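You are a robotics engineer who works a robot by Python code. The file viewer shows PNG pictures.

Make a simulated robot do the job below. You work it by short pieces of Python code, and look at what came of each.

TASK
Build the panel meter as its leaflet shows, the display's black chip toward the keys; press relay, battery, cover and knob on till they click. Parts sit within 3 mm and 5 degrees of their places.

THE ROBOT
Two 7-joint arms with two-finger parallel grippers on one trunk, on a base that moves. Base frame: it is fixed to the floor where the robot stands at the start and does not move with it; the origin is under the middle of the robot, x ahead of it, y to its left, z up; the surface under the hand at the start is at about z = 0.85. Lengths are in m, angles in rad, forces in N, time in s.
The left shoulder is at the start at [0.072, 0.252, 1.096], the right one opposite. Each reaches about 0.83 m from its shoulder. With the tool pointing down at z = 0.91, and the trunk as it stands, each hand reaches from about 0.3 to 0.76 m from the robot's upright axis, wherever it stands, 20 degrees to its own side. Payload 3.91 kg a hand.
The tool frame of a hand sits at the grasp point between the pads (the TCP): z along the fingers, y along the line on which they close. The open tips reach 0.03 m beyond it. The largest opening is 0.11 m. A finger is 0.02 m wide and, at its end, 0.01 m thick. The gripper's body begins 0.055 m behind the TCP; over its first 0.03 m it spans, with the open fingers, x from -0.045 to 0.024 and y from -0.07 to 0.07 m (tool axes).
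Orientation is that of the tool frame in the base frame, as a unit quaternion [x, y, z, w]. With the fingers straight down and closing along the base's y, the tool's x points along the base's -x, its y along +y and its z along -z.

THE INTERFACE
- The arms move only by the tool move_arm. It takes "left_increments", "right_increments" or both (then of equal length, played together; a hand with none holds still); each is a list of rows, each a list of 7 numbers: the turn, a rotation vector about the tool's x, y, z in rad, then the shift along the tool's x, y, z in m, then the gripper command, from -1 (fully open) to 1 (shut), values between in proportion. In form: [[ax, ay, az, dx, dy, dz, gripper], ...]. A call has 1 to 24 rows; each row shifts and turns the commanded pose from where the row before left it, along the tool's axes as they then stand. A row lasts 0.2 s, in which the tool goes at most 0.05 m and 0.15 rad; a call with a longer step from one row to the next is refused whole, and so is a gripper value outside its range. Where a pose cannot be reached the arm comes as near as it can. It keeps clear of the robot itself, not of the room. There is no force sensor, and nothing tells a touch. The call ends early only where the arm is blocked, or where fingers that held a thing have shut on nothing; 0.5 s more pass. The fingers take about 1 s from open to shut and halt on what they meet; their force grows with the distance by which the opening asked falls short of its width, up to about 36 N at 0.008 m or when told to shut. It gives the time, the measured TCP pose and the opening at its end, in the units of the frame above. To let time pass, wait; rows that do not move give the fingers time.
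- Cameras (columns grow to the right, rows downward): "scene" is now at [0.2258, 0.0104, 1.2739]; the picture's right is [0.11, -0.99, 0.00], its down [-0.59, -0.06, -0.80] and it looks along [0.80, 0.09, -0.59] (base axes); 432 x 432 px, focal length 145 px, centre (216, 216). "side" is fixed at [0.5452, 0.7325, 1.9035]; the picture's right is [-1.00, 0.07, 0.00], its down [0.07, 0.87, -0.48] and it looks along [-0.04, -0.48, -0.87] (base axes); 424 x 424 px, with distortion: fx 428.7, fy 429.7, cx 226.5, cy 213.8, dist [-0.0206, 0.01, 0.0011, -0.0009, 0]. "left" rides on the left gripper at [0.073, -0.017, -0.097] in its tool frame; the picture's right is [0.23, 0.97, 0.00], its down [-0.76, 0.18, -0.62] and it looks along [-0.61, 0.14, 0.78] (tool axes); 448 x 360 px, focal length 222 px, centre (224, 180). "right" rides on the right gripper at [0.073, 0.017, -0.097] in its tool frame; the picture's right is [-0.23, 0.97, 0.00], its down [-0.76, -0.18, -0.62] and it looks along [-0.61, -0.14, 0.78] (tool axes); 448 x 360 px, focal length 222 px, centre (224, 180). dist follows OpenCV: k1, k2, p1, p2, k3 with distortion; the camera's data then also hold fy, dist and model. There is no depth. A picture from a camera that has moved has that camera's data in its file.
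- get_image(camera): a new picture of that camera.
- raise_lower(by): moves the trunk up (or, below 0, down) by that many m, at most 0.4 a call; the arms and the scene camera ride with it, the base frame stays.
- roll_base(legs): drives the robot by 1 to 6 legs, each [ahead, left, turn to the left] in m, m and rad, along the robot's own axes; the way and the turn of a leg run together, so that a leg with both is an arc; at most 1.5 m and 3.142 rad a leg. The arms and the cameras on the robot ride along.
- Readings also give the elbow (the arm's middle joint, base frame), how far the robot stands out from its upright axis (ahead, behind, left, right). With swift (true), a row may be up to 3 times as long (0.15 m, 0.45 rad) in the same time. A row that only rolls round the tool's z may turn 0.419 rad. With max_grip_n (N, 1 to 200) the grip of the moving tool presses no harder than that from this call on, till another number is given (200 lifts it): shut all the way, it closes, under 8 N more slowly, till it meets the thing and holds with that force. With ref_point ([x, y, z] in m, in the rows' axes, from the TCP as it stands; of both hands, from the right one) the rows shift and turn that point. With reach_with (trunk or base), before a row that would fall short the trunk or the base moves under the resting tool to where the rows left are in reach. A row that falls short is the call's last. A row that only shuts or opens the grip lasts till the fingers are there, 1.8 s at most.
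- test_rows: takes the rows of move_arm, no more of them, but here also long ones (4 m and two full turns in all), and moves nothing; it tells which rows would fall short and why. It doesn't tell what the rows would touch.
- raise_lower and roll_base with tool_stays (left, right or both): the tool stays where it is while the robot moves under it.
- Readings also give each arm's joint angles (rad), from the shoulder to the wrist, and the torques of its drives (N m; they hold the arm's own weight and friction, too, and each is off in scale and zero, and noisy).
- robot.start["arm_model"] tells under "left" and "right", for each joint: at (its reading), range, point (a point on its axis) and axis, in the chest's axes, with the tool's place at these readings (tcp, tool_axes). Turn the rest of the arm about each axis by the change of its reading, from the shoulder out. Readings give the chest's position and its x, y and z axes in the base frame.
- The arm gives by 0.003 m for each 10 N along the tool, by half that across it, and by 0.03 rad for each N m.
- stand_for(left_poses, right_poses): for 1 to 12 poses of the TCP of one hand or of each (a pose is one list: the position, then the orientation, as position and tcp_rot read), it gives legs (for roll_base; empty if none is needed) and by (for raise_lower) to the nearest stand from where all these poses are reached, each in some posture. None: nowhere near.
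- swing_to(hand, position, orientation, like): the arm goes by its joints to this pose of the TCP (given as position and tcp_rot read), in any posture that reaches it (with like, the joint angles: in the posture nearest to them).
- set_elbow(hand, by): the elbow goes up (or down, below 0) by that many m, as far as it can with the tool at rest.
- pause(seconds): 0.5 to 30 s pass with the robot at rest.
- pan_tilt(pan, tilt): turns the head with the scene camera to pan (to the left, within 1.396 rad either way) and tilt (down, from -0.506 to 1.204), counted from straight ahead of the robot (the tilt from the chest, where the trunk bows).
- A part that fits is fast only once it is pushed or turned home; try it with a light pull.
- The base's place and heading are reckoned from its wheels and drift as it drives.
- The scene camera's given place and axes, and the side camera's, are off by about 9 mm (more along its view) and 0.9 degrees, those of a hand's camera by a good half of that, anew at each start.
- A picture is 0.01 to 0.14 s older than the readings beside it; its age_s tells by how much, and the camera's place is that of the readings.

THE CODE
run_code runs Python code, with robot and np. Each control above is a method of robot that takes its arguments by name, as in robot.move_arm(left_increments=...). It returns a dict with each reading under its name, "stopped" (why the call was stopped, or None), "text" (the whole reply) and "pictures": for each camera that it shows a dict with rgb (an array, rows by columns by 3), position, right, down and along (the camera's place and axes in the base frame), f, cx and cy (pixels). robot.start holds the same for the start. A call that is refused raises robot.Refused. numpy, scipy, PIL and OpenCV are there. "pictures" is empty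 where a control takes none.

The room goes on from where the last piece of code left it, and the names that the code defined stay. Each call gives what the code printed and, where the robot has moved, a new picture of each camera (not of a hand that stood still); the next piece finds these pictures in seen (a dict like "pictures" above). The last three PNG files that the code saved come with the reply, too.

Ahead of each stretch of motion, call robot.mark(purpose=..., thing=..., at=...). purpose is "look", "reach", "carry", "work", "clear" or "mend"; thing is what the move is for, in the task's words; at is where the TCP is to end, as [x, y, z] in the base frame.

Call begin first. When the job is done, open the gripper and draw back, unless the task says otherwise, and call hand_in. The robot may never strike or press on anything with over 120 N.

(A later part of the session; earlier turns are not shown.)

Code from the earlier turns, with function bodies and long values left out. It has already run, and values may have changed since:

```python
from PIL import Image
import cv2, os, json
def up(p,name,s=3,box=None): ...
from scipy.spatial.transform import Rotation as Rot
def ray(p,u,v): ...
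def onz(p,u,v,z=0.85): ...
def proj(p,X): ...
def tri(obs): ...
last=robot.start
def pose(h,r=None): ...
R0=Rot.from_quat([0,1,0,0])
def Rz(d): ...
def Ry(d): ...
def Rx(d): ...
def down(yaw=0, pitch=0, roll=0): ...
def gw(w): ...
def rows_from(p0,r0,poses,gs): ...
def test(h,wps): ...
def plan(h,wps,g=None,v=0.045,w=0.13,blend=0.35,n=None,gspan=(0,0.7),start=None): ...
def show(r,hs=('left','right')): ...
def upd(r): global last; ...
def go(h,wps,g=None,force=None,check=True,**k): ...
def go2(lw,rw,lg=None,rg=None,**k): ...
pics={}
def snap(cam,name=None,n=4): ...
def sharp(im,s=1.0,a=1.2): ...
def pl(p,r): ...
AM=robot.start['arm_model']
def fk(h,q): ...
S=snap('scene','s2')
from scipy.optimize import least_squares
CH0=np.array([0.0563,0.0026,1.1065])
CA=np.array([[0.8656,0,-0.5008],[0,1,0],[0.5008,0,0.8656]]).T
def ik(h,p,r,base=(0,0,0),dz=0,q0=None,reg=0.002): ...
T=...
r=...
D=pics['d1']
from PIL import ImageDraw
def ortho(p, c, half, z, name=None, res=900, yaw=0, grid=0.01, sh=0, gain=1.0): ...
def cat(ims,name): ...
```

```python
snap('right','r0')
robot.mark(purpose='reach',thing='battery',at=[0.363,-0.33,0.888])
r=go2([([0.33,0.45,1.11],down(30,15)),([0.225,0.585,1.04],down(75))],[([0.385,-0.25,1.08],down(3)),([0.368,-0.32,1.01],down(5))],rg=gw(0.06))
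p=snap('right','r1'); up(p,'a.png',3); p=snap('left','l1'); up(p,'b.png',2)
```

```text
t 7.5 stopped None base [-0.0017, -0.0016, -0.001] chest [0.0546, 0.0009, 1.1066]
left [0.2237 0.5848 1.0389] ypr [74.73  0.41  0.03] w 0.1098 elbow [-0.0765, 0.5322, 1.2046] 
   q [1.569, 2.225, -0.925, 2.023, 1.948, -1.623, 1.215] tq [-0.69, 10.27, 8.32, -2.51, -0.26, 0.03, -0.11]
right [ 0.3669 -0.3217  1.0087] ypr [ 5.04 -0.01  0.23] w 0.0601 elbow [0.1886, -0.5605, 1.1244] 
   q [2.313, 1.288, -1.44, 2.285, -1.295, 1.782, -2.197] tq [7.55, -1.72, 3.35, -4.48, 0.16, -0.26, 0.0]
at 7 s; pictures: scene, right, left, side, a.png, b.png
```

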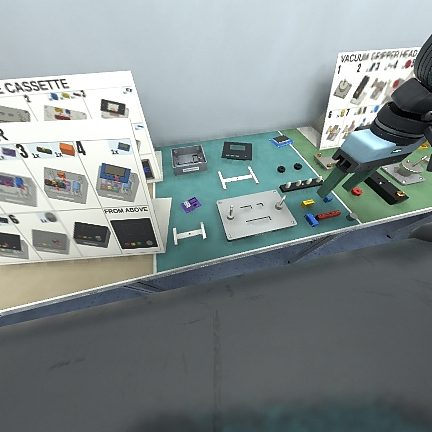

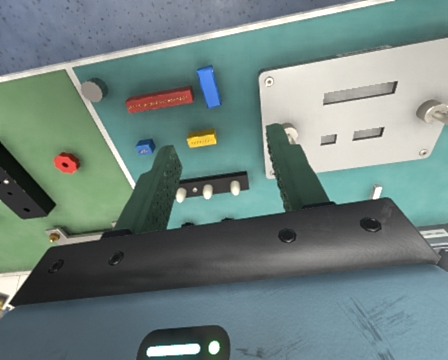

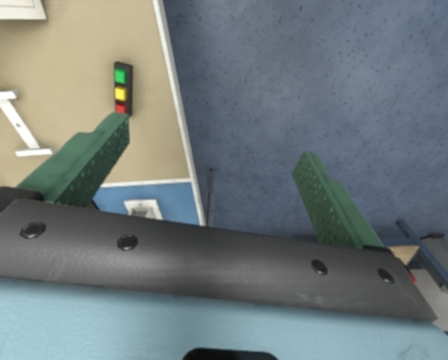

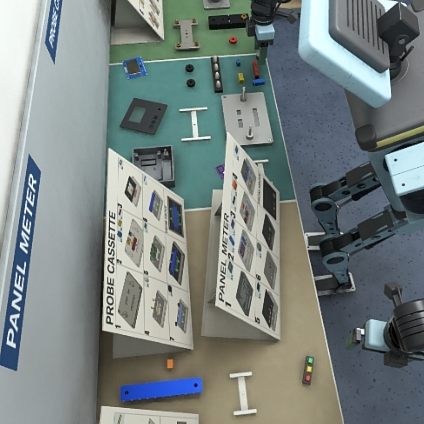

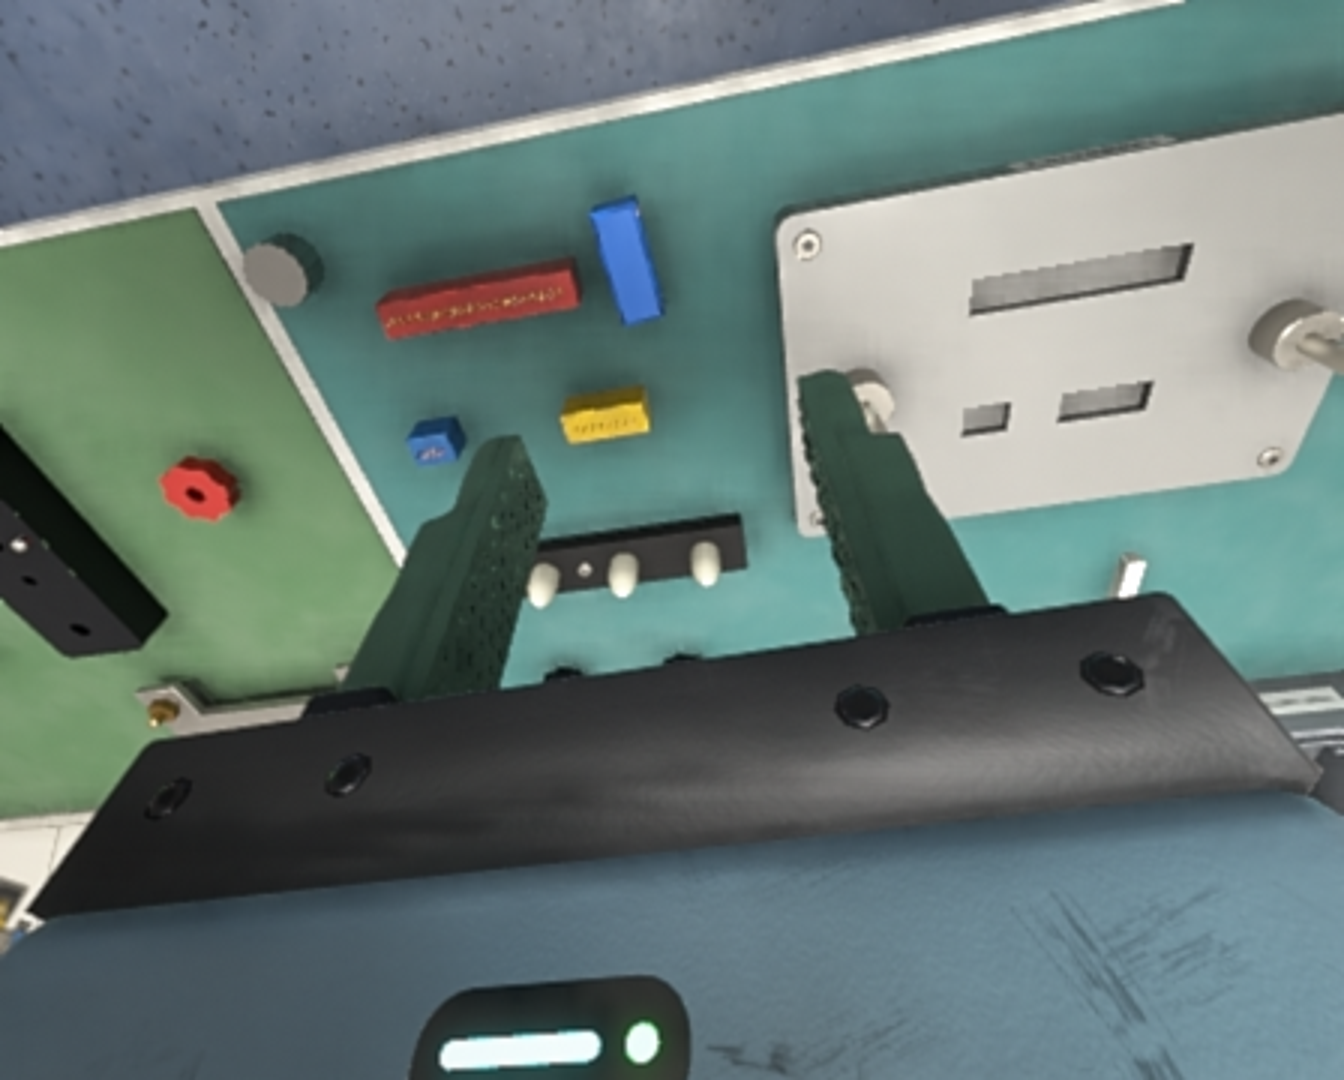

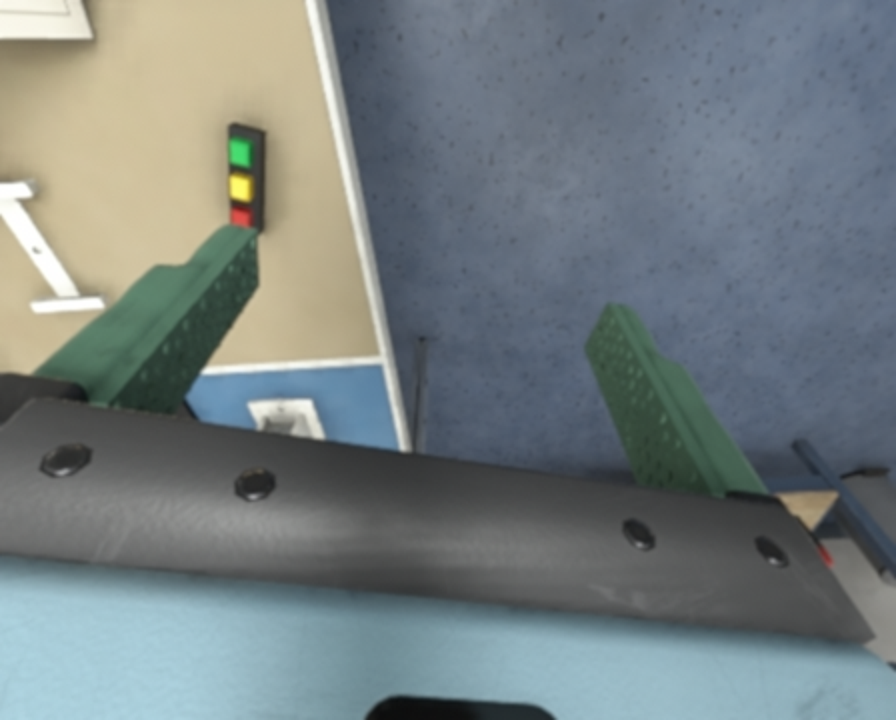

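```python
def cam_in_tool(p):
    t,r=p['tcp']; Rc=np.stack([p['right'],p['down'],p['along']],1)
    return r.inv().apply(p['position']-t), r.as_matrix().T@Rc
for k in('0right','r0','r1','0left','leaf1','l1'):
    a,b=cam_in_tool(pics[k]); print(k,a,b.T.ravel())
def zoom(p,c,hw=20,s=15,pts=None,sh=0,gain=1,lines=None,ticks=5,hh=None):
    hh=hh or hw
    x0=int(round(c[0]-hw));y0=int(round(c[1]-hh))
    src=np.asarray(p['rgb'],np.float32)
    if sh: src=sharp(src,1.0,sh)
    I=Image.fromarray(np.clip(src*gain,0,255).astype(np.uint8)).crop((x0,y0,x0+2*hw,y0+2*hh)).resize((2*hw*s,2*hh*s),Image.BICUBIC)
    d=ImageDraw.Draw(I)
    for u in range(x0,x0+2*hw):
        if u%ticks==0:
            d.line([(u-x0)*s,0,(u-x0)*s,6],fill=(255,255,0)); d.text(((u-x0)*s+2,6),str(u),fill=(255,255,0))
            for v in range(y0,y0+2*hh):
                if v%ticks==0: d.point([(u-x0)*s,(v-y0)*s],fill=(255,255,0))
    for v in range(y0,y0+2*hh):
        if v%ticks==0: d.line([0,(v-y0)*s,6,(v-y0)*s],fill=(255,255,0)); d.text((8,(v-y0)*s-4),str(v),fill=(255,255,0))
    if pts is not None:
        for u,v in pts:
            a,b=(u-x0)*s,(v-y0)*s; d.line([a-5,b,a+5,b],fill=(255,0,0)); d.line([a,b-5,a,b+5],fill=(255,0,0))
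    if lines is not None:
        for L in lines:
            col=(255,0,0)
            if isinstance(L,tuple): L,col=L
            d.line([((u-x0)*s,(v-y0)*s) for u,v in L],fill=col)
    return I
def tool2w(p,X): t,r=p['tcp']; return r.apply(X)+t
ims=[]
for k in('r0','r1'):
    p=pics[k]
    for sgn in(-1,1):
        X=np.array([[0.01,sgn*p['w']/2,-0.03],[0.01,sgn*p['w']/2,0.03],[-0.01,sgn*p['w']/2,0.03],[-0.01,sgn*p['w']/2,-0.03]])
        uv=proj(p,tool2w(p,X)); ims.append(zoom(p,uv[1:3].mean(0)+[0,22],45,9,lines=[uv],gain=1.8))
cat(ims[:2],'a.png');cat(ims[2:],'b.png')
```

```text
0right [ 0.0719  0.0163 -0.0965] [-0.2271  0.9739  0.0004 -0.7613 -0.1772 -0.6237 -0.6074 -0.142   0.7816]
r0 [ 0.0719  0.0162 -0.0965] [-0.227   0.9739  0.0004 -0.7613 -0.1771 -0.6238 -0.6075 -0.1419  0.7816]
r1 [ 0.0719  0.0176 -0.0968] [-0.2289  0.9735 -0.0012 -0.7609 -0.1797 -0.6235 -0.6071 -0.1419  0.7818]
0left [ 0.0728 -0.0184 -0.097 ] [ 0.2273  0.9738 -0.0019 -0.7605  0.1764 -0.6249 -0.6083  0.1434  0.7806]
leaf1 [ 0.0742 -0.0164 -0.0976] [ 0.2279  0.9737  0.0022 -0.7632  0.1801 -0.6206 -0.6047  0.1397  0.7842]
l1 [ 0.0719 -0.0171 -0.0969] [ 0.2286  0.9735 -0.0007 -0.7608  0.1782 -0.6241 -0.6075  0.1432  0.7814]
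at 7 s; pictures: a.png, b.png
```

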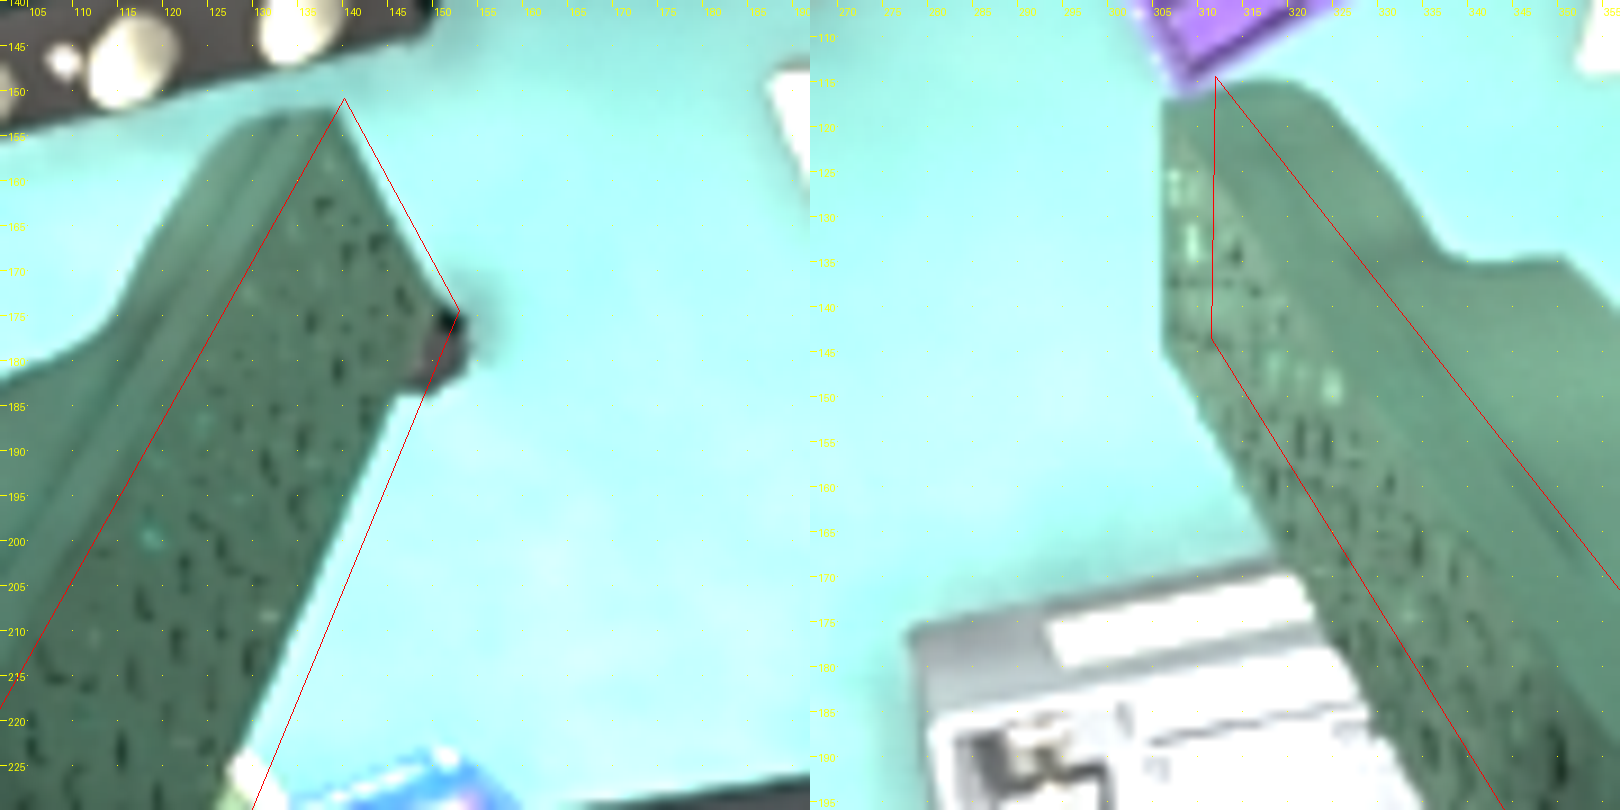

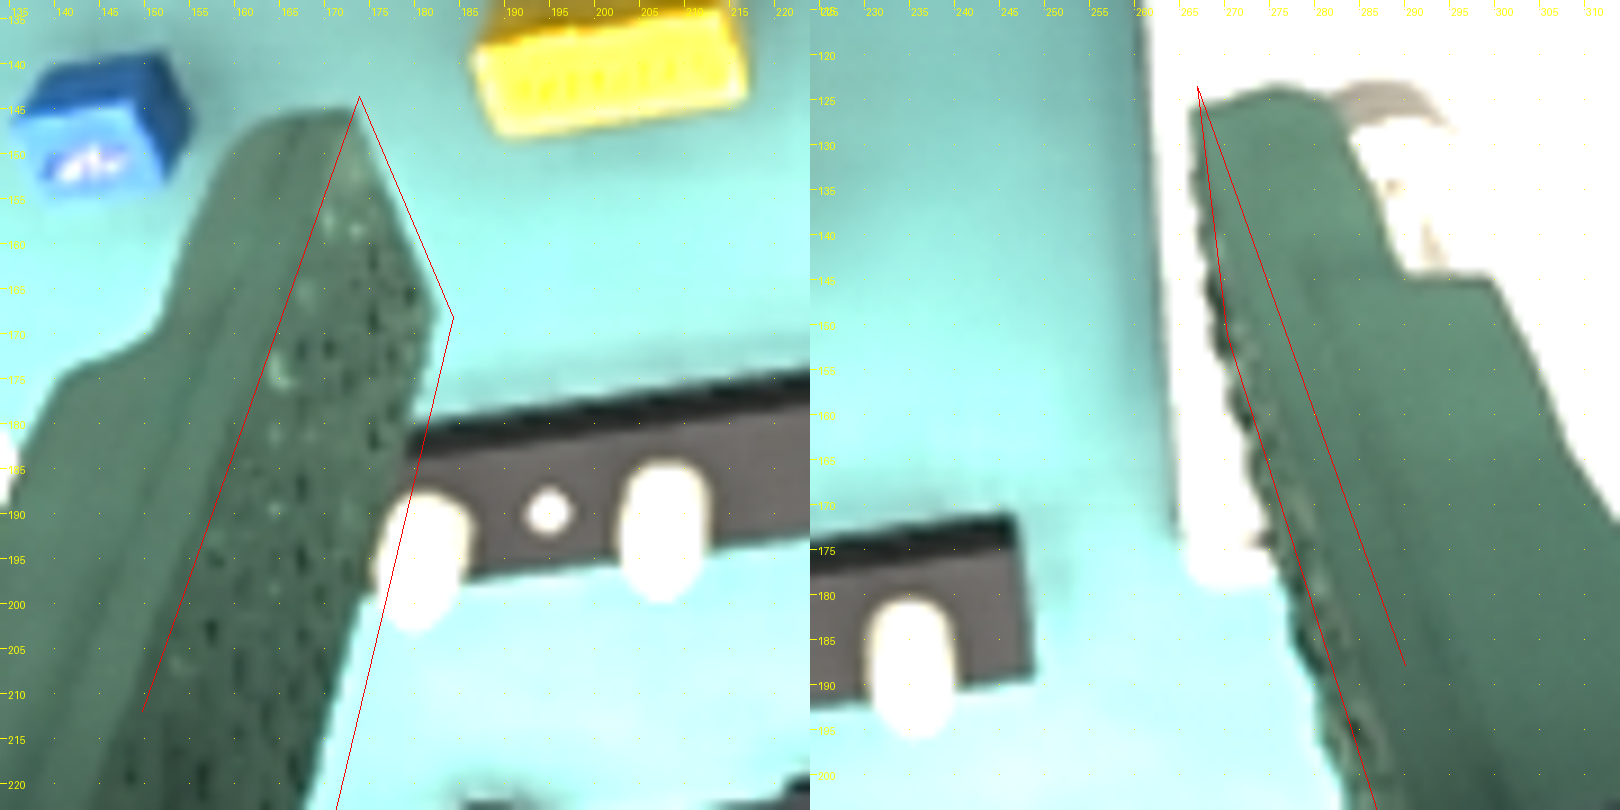

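```python
def fkw(h,r):
    C=np.array(r['chest axes']).T; c0=np.array(r['chest position']); p,R,pts,_=fk(h,r[h+'_joint angles'])
    return C@p+c0, Rot.from_matrix(C@R)
for k,h,r in(('0right','right',robot.start),('r1','right',last),('0left','left',robot.start),('l1','left',last)):
    p=dict(pics[k]); p['tcp']=fkw(h,r); a,b=cam_in_tool(p); print(k,a,b.T.ravel(),p['tcp'][0],(p['tcp'][1]*R0.inv()).as_euler('ZYX',degrees=True))
    pics[k]['rd']=r
pics['r0']['rd']=robot.start
_snap=snap
def snap(cam,name=None,n=4):
    p=_snap(cam,name,n); p['rd']={k:v for k,v in last.items() if k not in('pictures','arm_model')}; return p
A={'s1':((372,163),(807,245)),'s2':((793,301),(1271,458)),'bar':((328,440),(585,569)),'nut':((29,398),(195,494))}
for k,(a,b) in A.items(): print(k,tri([(pics['r0'],a[0]/3,a[1]/3),(pics['r1'],b[0]/3,b[1]/3)]))
cat([zoom(pics['r0'],(88,63),28,14),zoom(pics['r1'],(207,87),28,14)],'a.png')
```

```text
0right [ 0.0721  0.0163 -0.0964] [-0.2263  0.9741 -0.001  -0.7621 -0.1776 -0.6226 -0.6067 -0.1402  0.7825] [ 0.4117 -0.1315  1.1379] [-0.0494 -0.0609 -0.0939]
r1 [ 0.0728  0.0164 -0.0959] [-0.2275  0.9738 -0.0019 -0.7606 -0.179  -0.6241 -0.608  -0.1406  0.7814] [ 0.3677 -0.3206  1.0096] [4.9634 0.0422 0.1987]
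0left [ 0.0732 -0.0178 -0.097 ] [ 0.2279  0.9737 -0.001  -0.7618  0.1777 -0.6228 -0.6064  0.1426  0.7822] [0.3261 0.1668 1.1231] [-0.0345 -0.0187 -0.0289]
l1 [ 0.0732 -0.0168 -0.0958] [ 0.2274  0.9737  0.0006 -0.7617  0.1783 -0.623  -0.6068  0.1413  0.7823] [0.2241 0.5862 1.0401] [74.7906  0.3519  0.1162]
s1 (array([ 0.3638, -0.2725,  0.862 ]), [0.0001, 0.0001])
s2 (array([ 0.478 , -0.0787,  0.8635]), [0.0, 0.0])
bar (array([ 0.5026, -0.3831,  0.8554]), [0.0004, 0.0004])
nut (array([ 0.4333, -0.5484,  0.855 ]), [0.0001, 0.0001])
at 7 s; pictures: a.png
```

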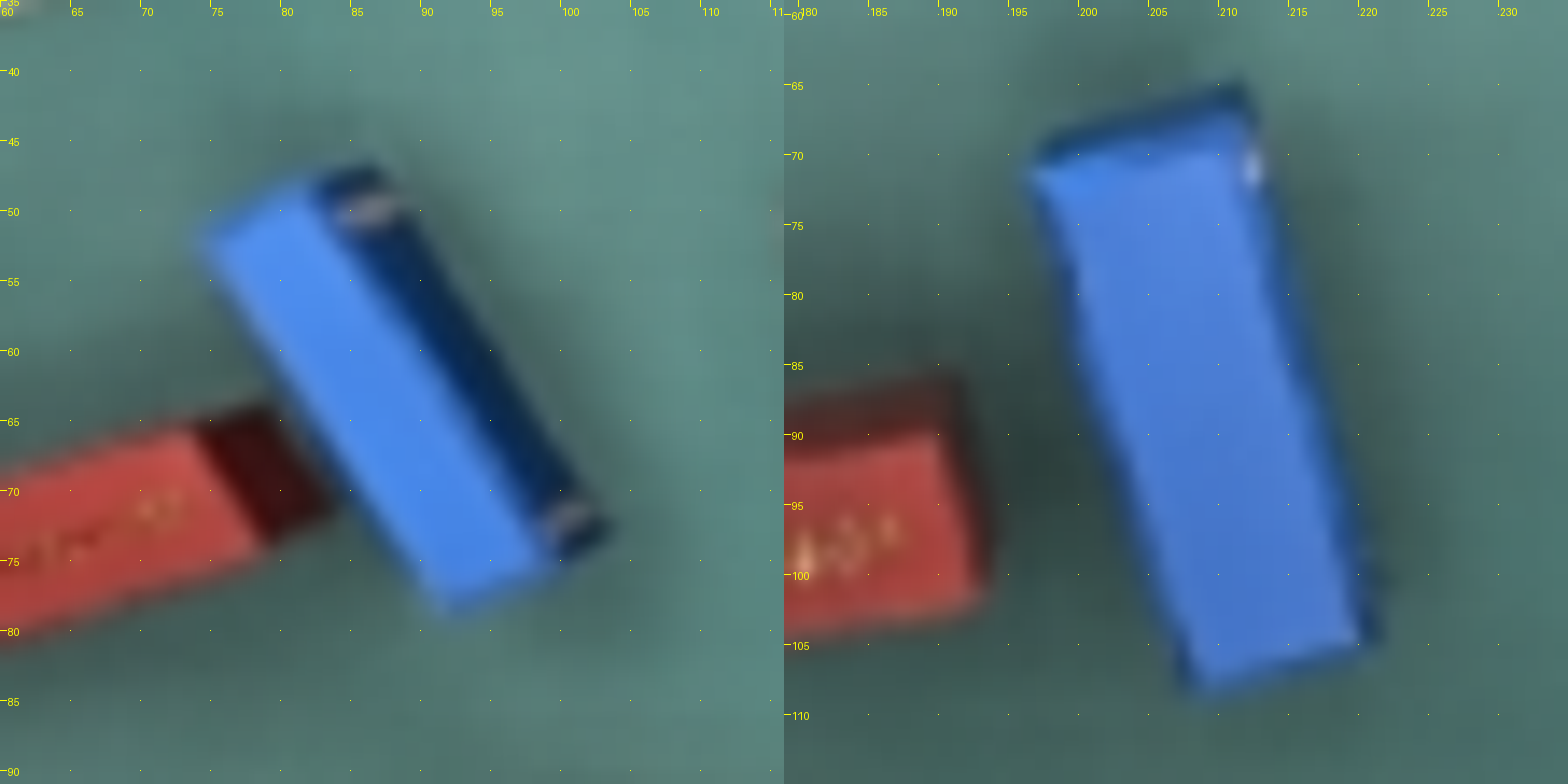

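```python
def pose(h,r=None):
    r=r or last
    p1,r1=np.array(r[h+'_position'],float),Rot.from_quat(r[h+'_tcp_rot'])
    p2,r2=fkw(h,r)
    return (p1+p2)/2, Rot.concatenate([r1,r2]).mean()
print(tri([(pics['r0'],86.7,62.8),(pics['r1'],209.2,88.3)]))
robot.mark(purpose='reach',thing='battery',at=[0.363,-0.332,0.886])
r=go('right',[([0.363,-0.332,0.935],down(-85))],g=gw(0.052))
p=snap('right','r2'); up(p,'a.png',3); print(cam_in_tool(p))
```

```text
(array([ 0.3619, -0.3353,  0.8585]), [0.0004, 0.0004])
t 10.7 stopped None base [-0.0017, -0.0016, -0.001] chest [0.0547, 0.001, 1.1061]
right [ 0.3654 -0.3305  0.9361] ypr [-84.82  -0.12  -0.17] w 0.052 elbow [0.1722, -0.5743, 1.1069] 
   q [2.182, 1.354, -1.553, 2.34, -1.485, 1.634, -0.672] tq [6.8, -0.36, 3.73, -2.65, 0.11, -0.38, -0.18]
(array([ 0.0723,  0.0169, -0.0952]), array([[-0.228 , -0.7627, -0.6051],
       [ 0.9737, -0.1779, -0.1426],
       [ 0.0011, -0.6217,  0.7832]]))
at 11 s; pictures: scene, right, side, a.png
```

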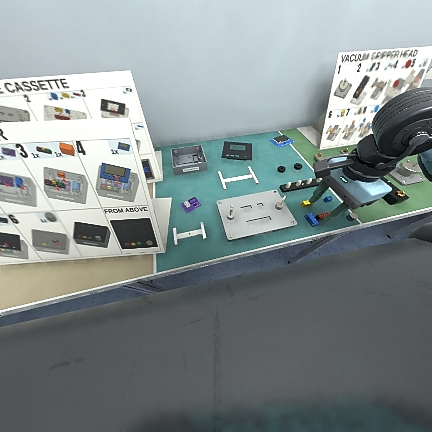

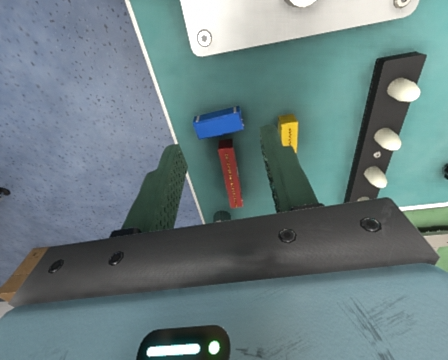

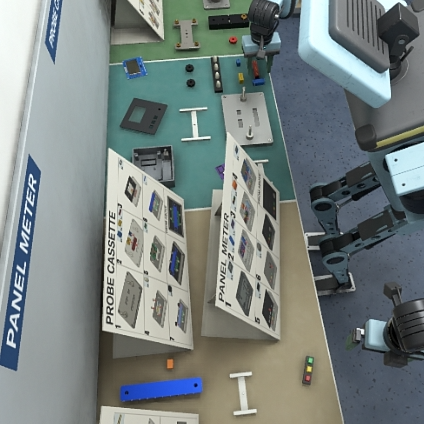

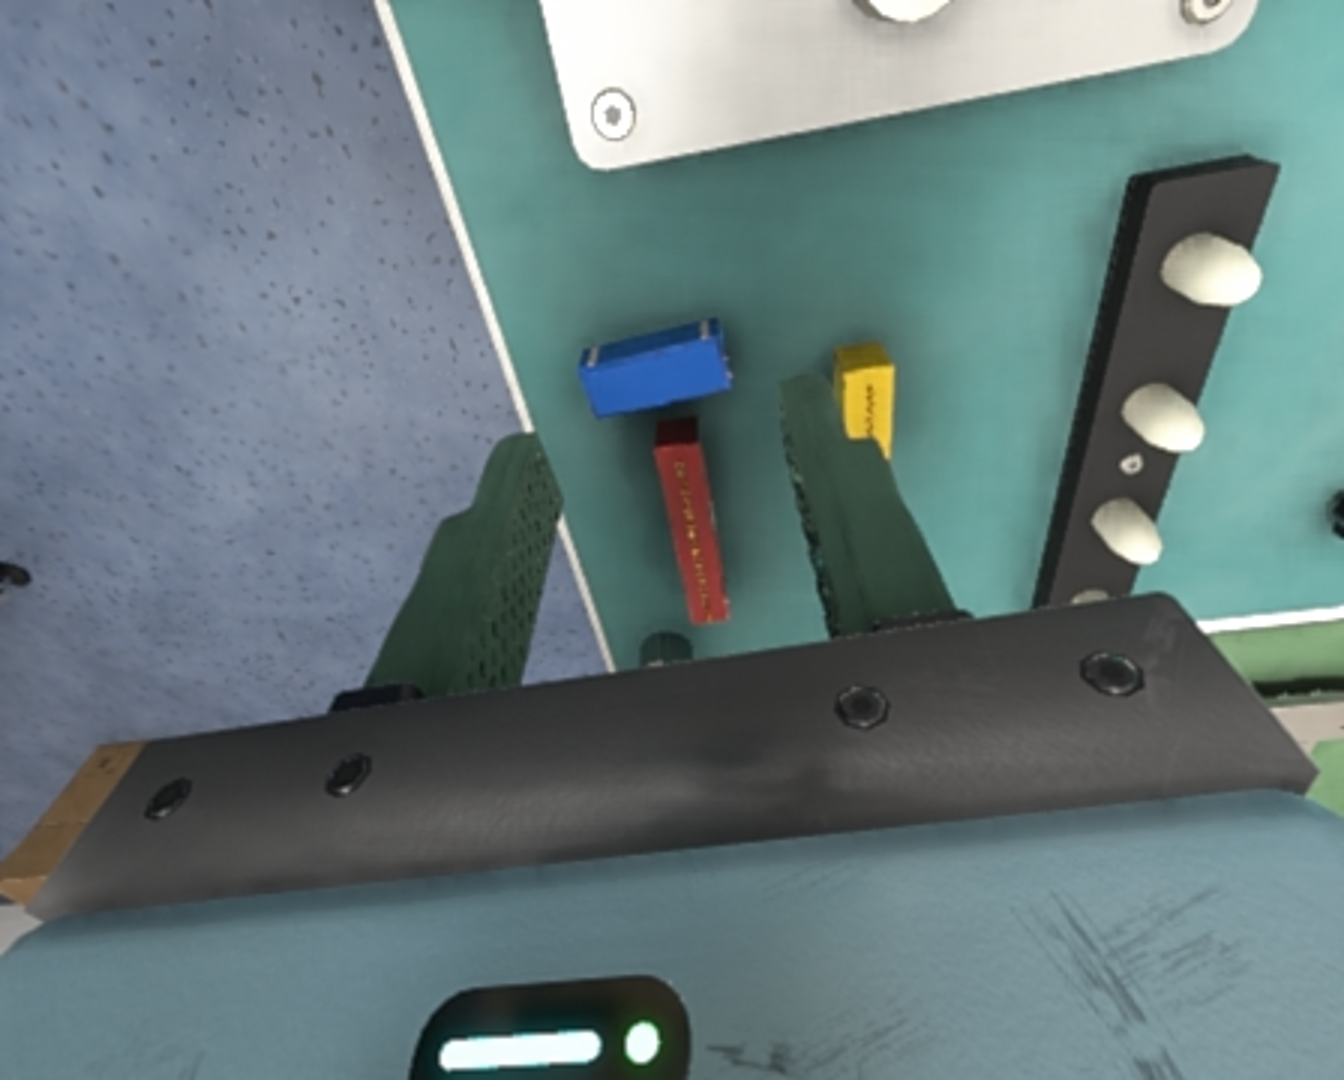

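```python
zoom(pics['r0'],(102,102),78,10,hh=62).save('a.png')
zoom(pics['r1'],(200,132),82,10,hh=72).save('b.png')
cat([zoom(pics['r2'],(238,118),66,8,hh=96),zoom(pics['r2'],(392,118),40,8,hh=96)],'c.png')
```

```text
at 11 s; pictures: a.png, b.png, c.png
```

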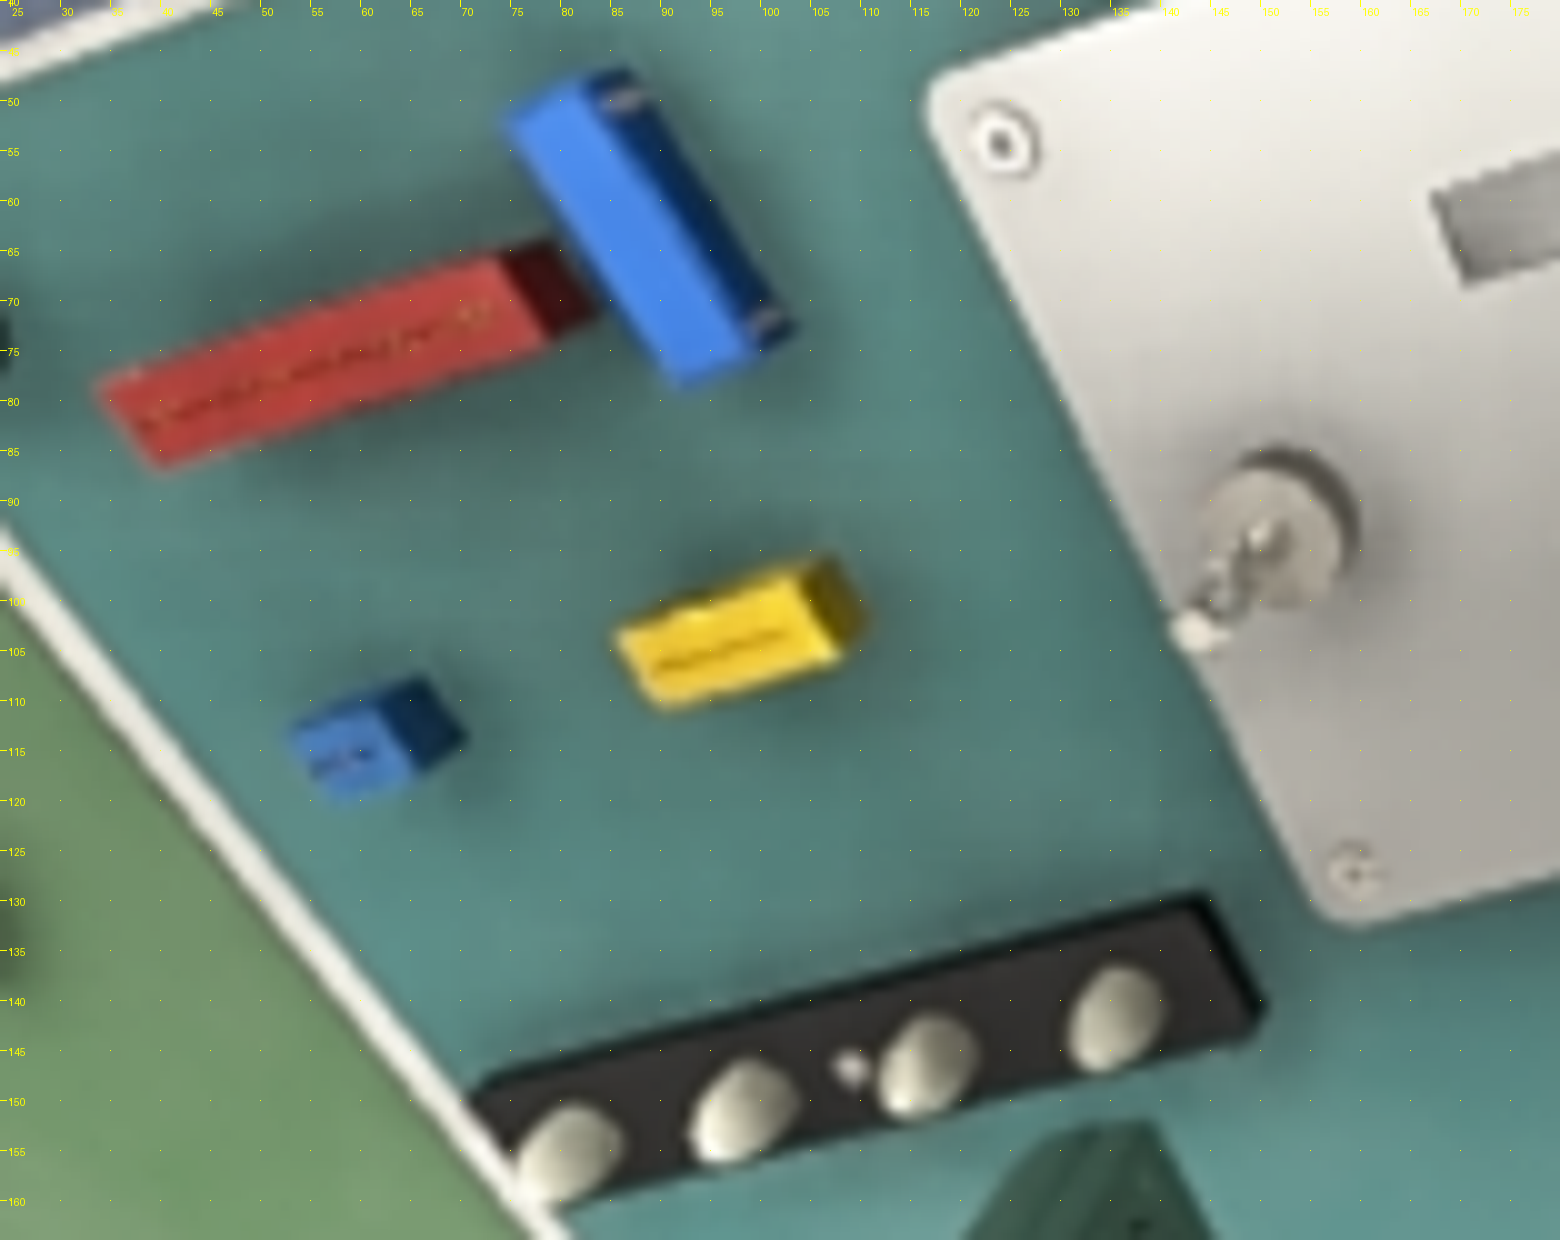

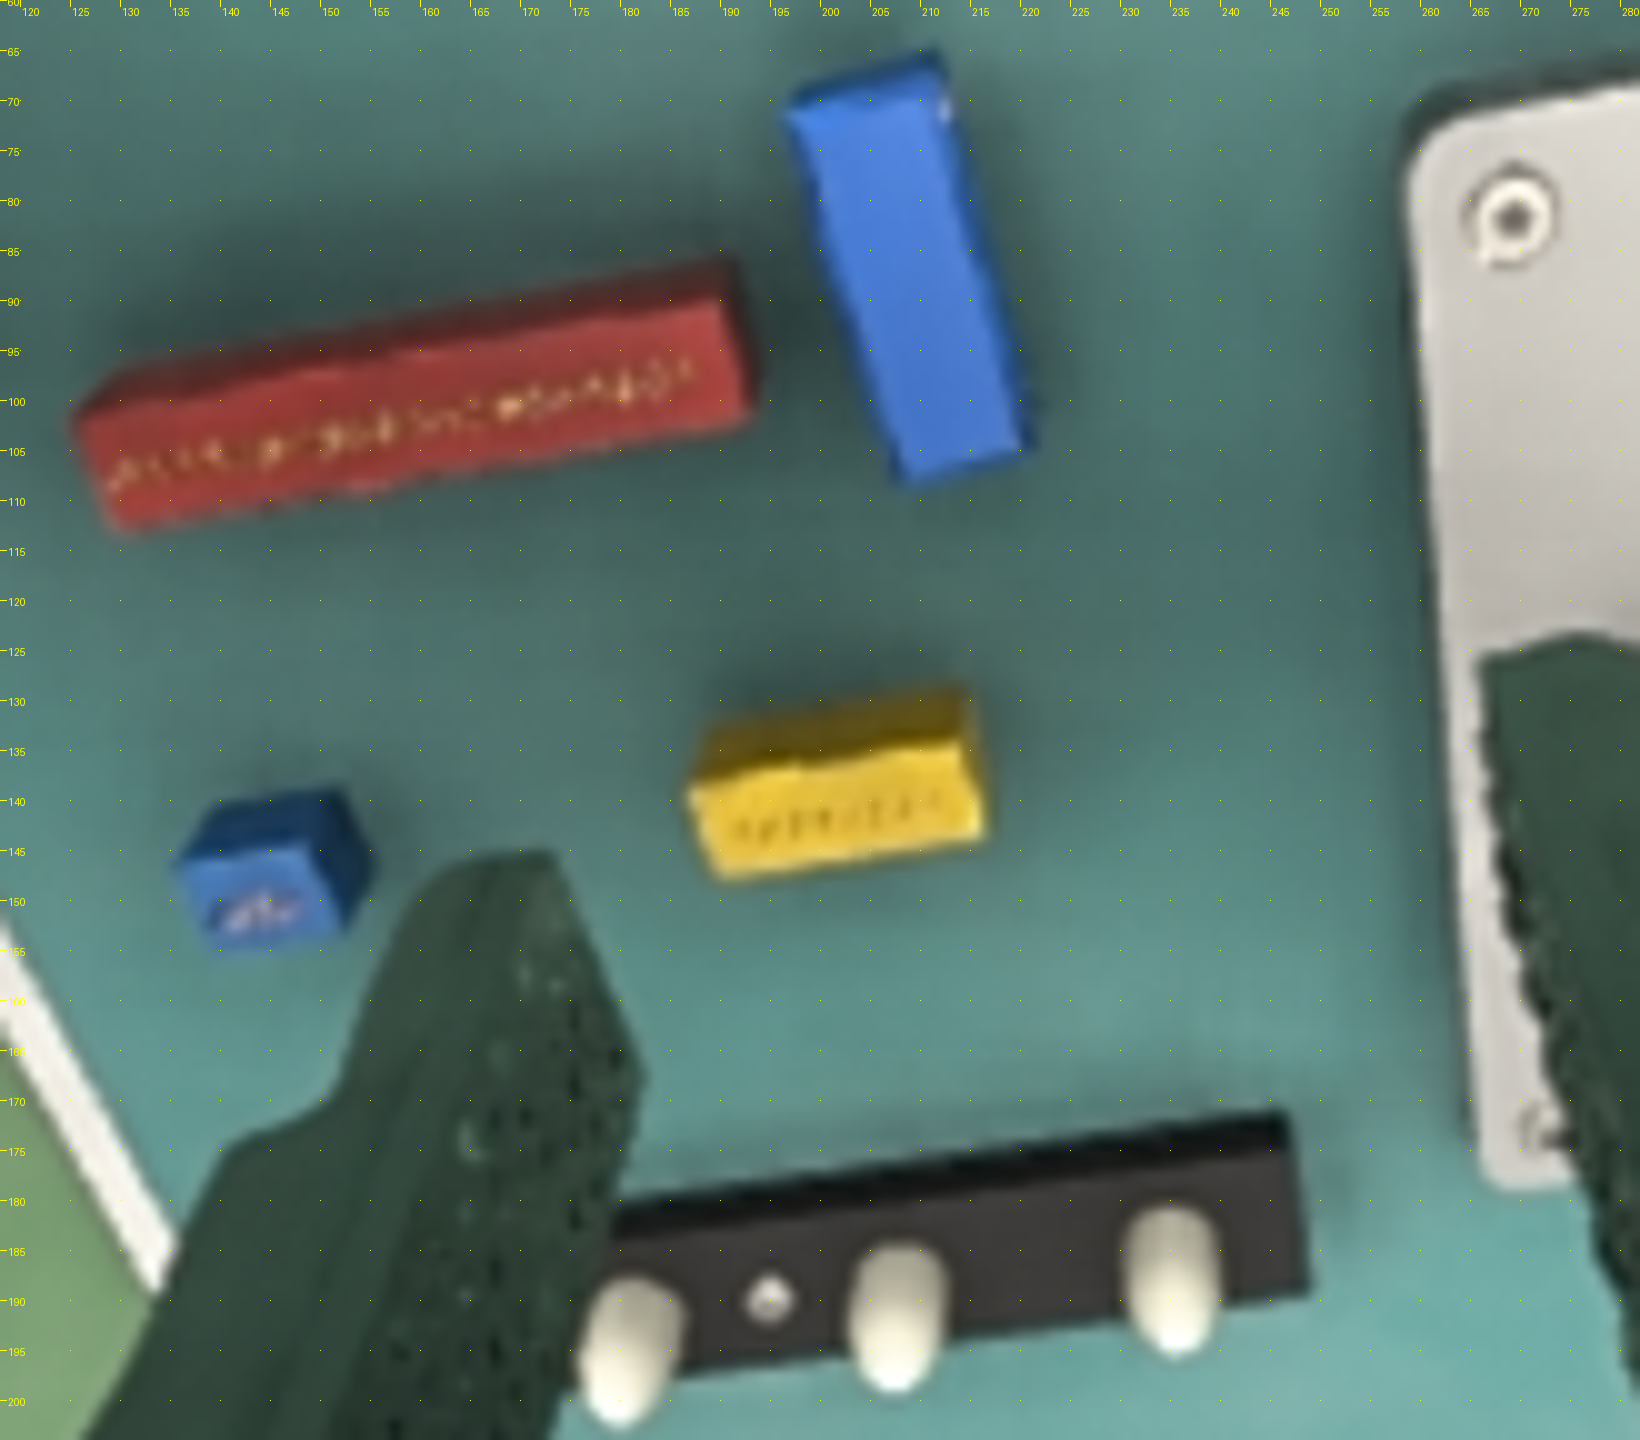

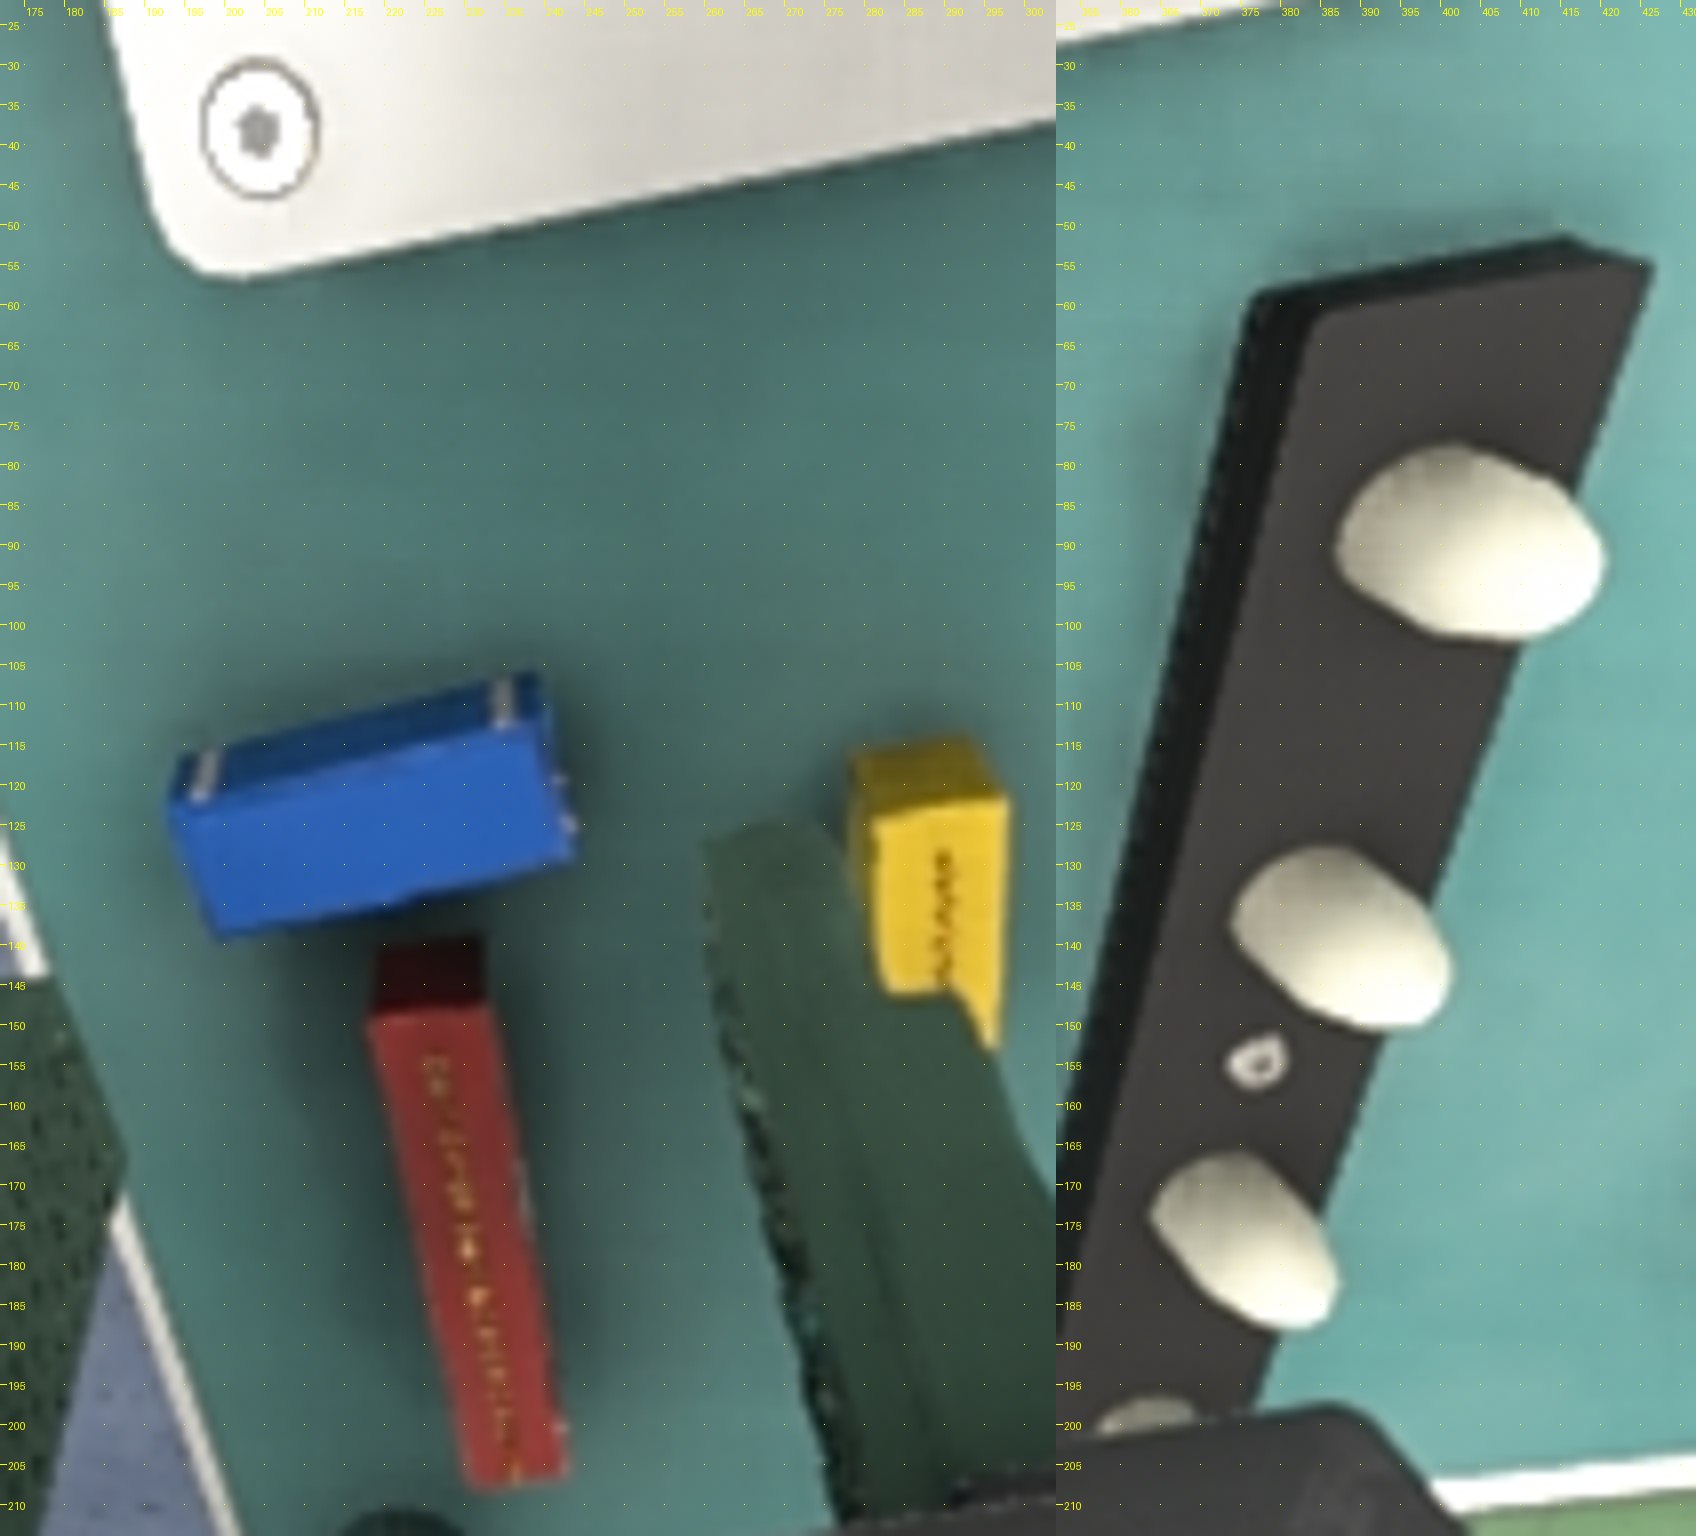

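```python
NOM={}
for h,ks in(('right',['r0','r1','r2']),('left',['0left','l1'])):
    ts=[];Rs=[]
    for k in ks:
        pics[k]['tcp']=pose(h,pics[k]['rd']); pics[k]['cam']=h
        a,b=cam_in_tool(pics[k]); ts.append(a);Rs.append(Rot.from_matrix(b))
    NOM[h]=(np.mean(ts,0),Rot.concatenate(Rs).mean())
NOM['right']=(np.array([0.0726,0.0169,-0.0965]),NOM['right'][1]);NOM['left']=(np.array([0.0726,-0.0169,-0.0965]),NOM['left'][1])
MOUNT=dict(NOM)
def fused(p):
    h=p['cam']; Rc=Rot.from_matrix(np.stack([p['right'],p['down'],p['along']],1))
    r3=Rc*NOM[h][1].inv(); p3=p['position']-r3.apply(NOM[h][0]); t,r=p['tcp']
    return (2*t+p3)/3, Rot.concatenate([r,r,r3]).mean()
def mk(p,tool=None,mount=None):
    t,r=tool or fused(p); m=mount or MOUNT[p['cam']]
    Rc=(r*m[1]).as_matrix(); q=dict(p); q.update(position=t+r.apply(m[0]),right=Rc[:,0],down=Rc[:,1],along=Rc[:,2],tcp=(t,r)); return q
ID=(np.zeros(3),Rot.identity())
def bundle(h,OBS,FING,sp=0.0005,sr=0.0015,verbose=True):
    views=sorted({k for o in OBS.values() for k in o}); names=list(OBS)
    F={k:fused(pics[k]) for k in views}
    X0=np.array([tri([(mk(pics[k]),*uv) for k,uv in OBS[n].items()])[0] for n in names])
    def unpack(x):
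        m=(NOM[h][0]+x[:3],NOM[h][1]*Rot.from_rotvec(x[3:6]))
        V={k:(F[k][0]+x[8+6*i:11+6*i],Rot.from_rotvec(x[11+6*i:14+6*i])*F[k][1]) for i,k in enumerate(views)}
        return m,V,x[8+6*len(views):].reshape(-1,3)
    def f(x,det=False):
        m,V,X=unpack(x); res=[x[:3]/0.005,x[3:6]/0.008,[x[6]/0.001,x[7]/0.001]]
        for i in range(len(views)): res+=[x[8+6*i:11+6*i]/sp,x[11+6*i:14+6*i]/sr]
        cams={k:mk(pics[k],V[k],m) for k in views}
        for n,Xn in zip(names,X):
            e=[(proj(cams[k],Xn)[0]-uv) for k,uv in OBS[n].items()]
            res+=[a/0.35 for a in e]
            if det: print(n,Xn,np.round(e,1).ravel())
        c=mk(pics[views[0]],ID,m)
        for w,sx,sy,uv in FING:
            e=proj(c,[sx*(0.01+x[6]),sy*(w/2+x[7]),0.03])[0]-uv; res.append(e/0.3)
            if det: print('finger',w,sx,sy,e.round(2))
        return np.concatenate(res)
    s=least_squares(f,np.r_[np.zeros(8+6*len(views)),X0.ravel()],x_scale=0.001)
    sd=np.sqrt(np.diag(np.linalg.inv(s.jac.T@s.jac)))
    if verbose: f(s.x,True)
    print('mount d',s.x[:8]*1000,'\nsd',sd[:8]*1000,'cost',2*s.cost,len(s.fun)-len(s.x)); print(views,'\n',s.x[8:8+6*len(views)].reshape(-1,6)*1000)
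    m,V,X=unpack(s.x); return m,V,dict(zip(names,X))
OBS={'A':{'r0':(124.1,54.3),'r1':(269.4,81.8),'r2':(204.4,38.5)},
'D':{'r0':(109.1,146.8),'r1':(194.9,190.0),'r2':(377.4,154.9)},
'C':{'r0':(793/3,301/3),'r1':(1271/3,458/3)},'E':{'r0':(29/3,398/3),'r1':(195/3,494/3)},
'rlf':{'r0':(73.8,65.3),'r1':(189.5,89.6),'r2':(218,149.5)},'rlb':{'r0':(79.0,74.5),'r1':(193.2,102.0),'r2':(233.3,147.4)},
'rrb':{'r0':(40.0,87.4),'r1':(129.5,113.7),'r2':(243.5,206.6)},'rrf':{'r0':(33.2,78.8),'r1':(125.2,102.0),'r2':(230.5,208.5)},
'kblf':{'r0':(144.5,128.8),'r1':(246.7,171.0),'r2':(376.3,58.5)},'ktlb':{'r0':(149.0,144.2),'r1':(249.2,189.6),'r2':(427.1,54.5)},'kblb':{'r0':(150.8,141.0),'r2':(416.3,51.1)},
'btfr':{'r0':(74.2,52.0),'r1':(196.3,71.5),'r2':(199,139.5)},'btbl':{'r0':(100,75.8),'r1':(221.5,105),'r2':(240.5,112)},'btbr':{'r0':(92,79.2),'r1':(207.7,108.8),'r2':(243.6,129.5)},
'btfl':{'r0':(82,48.5),'r2':(192.8,123.5)},'bbfl':{'r0':(86.8,46.6),'r1':(211.8,64.7),'r2':(194.1,116.6)},'bbbl':{'r0':(103.7,73),'r2':(239.5,105.6)}}
FR=[(0.1101,1,-1,(139.0,151.9)),(0.1101,1,1,(306.0,117.0)),(0.1101,-1,1,(306.1,145.2)),(0.0601,1,-1,(173.2,145.0)),(0.0601,-1,-1,(182.7,167.6)),(0.0601,1,1,(265.8,125.7)),(0.052,1,1,(259.6,127.0)),(0.052,-1,-1,(187.9,166.6))]
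m,V,X=bundle('right',OBS,FR)
```

```text
A [ 0.3615 -0.2709  0.8674] [ 0.1  0.1 -0.2  0.1 -0.1 -0. ]
D [ 0.5003 -0.3807  0.863 ] [-0.2  0.4  0.1  0.2 -0.2 -0.2]
C [ 0.4747 -0.0765  0.8669] [ 0.  -0.1 -0.   0.1]
E [ 0.4317 -0.5448  0.8631] [ 0. -0. -0.  0.]
rlf [ 0.3579 -0.3546  0.8662] [-0.3  0.1  0.2 -0.2  0.2 -0.1]
rlb [ 0.3713 -0.3537  0.867 ] [ 0.1  0.1 -0.1  0.1 -0.1 -0. ]
rrb [ 0.3744 -0.4282  0.8666] [-0.2  0.1  0.1 -0.1  0.  -0.1]
rrf [ 0.3604 -0.4262  0.8696] [-0.1 -0.1 -0.   0.1 -0.  -0.1]
kblf [ 0.4841 -0.3019  0.8508] [-0.  -0.1  0.  -0.3  0.2  0.1]
ktlb [ 0.5111 -0.3011  0.8624] [ 0.3 -0.3  0.1  0.2 -0.   0.1]
kblb [ 0.5102 -0.3003  0.8523] [ 0.1 -0.1  0.   0. ]
btfr [ 0.3424 -0.3443  0.8629] [-0.1  0.  -0.   0.   0.  -0.1]
btbl [ 0.3802 -0.3239  0.8641] [ 0.2 -0.2 -0.3  0.5 -0.3 -0.1]
btbr [ 0.3818 -0.3395  0.8641] [-0.  -0.2  0.1 -0.1  0.2  0.1]
btfl [ 0.341  -0.3277  0.8665] [ 0.2 -0.  -0.   0.1]
bbfl [ 0.3404 -0.3281  0.8512] [-0.1 -0.1  0.2 -0.2  0.2  0.1]
bbbl [ 0.3802 -0.3247  0.8483] [ 0.3  0.2 -0.2  0.1]
finger 0.1101 1 -1 [-0.17 -0.14]
finger 0.1101 1 1 [0.31 0.37]
finger 0.1101 -1 1 [ 0.14 -0.62]
finger 0.0601 1 -1 [-0.09 -0.28]
finger 0.0601 -1 -1 [0.11 0.23]
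finger 0.0601 1 1 [-0.15  0.02]
finger 0.052 1 1 [-0.35  0.03]
finger 0.052 -1 -1 [0.23 0.23]
mount d [ 1.7264  2.5148 -4.7664  1.0101 -0.5812 -7.5807 -0.2665  0.9668] 
sd [0.5617 0.4243 0.5646 2.6192 2.5383 1.5689 0.0977 0.1912] cost 36.71054578986039 57
['r0', 'r1', 'r2'] 
 [[-0.1243  0.2155  0.0443 -0.0424  0.5216  0.1789]
 [ 0.5927  0.1364  0.1786  0.2139 -0.919   0.0137]
 [-0.4684 -0.3518 -0.2229  0.2162  0.2531 -0.457 ]]
at 11 s; pictures: none, as the robot has not moved
```

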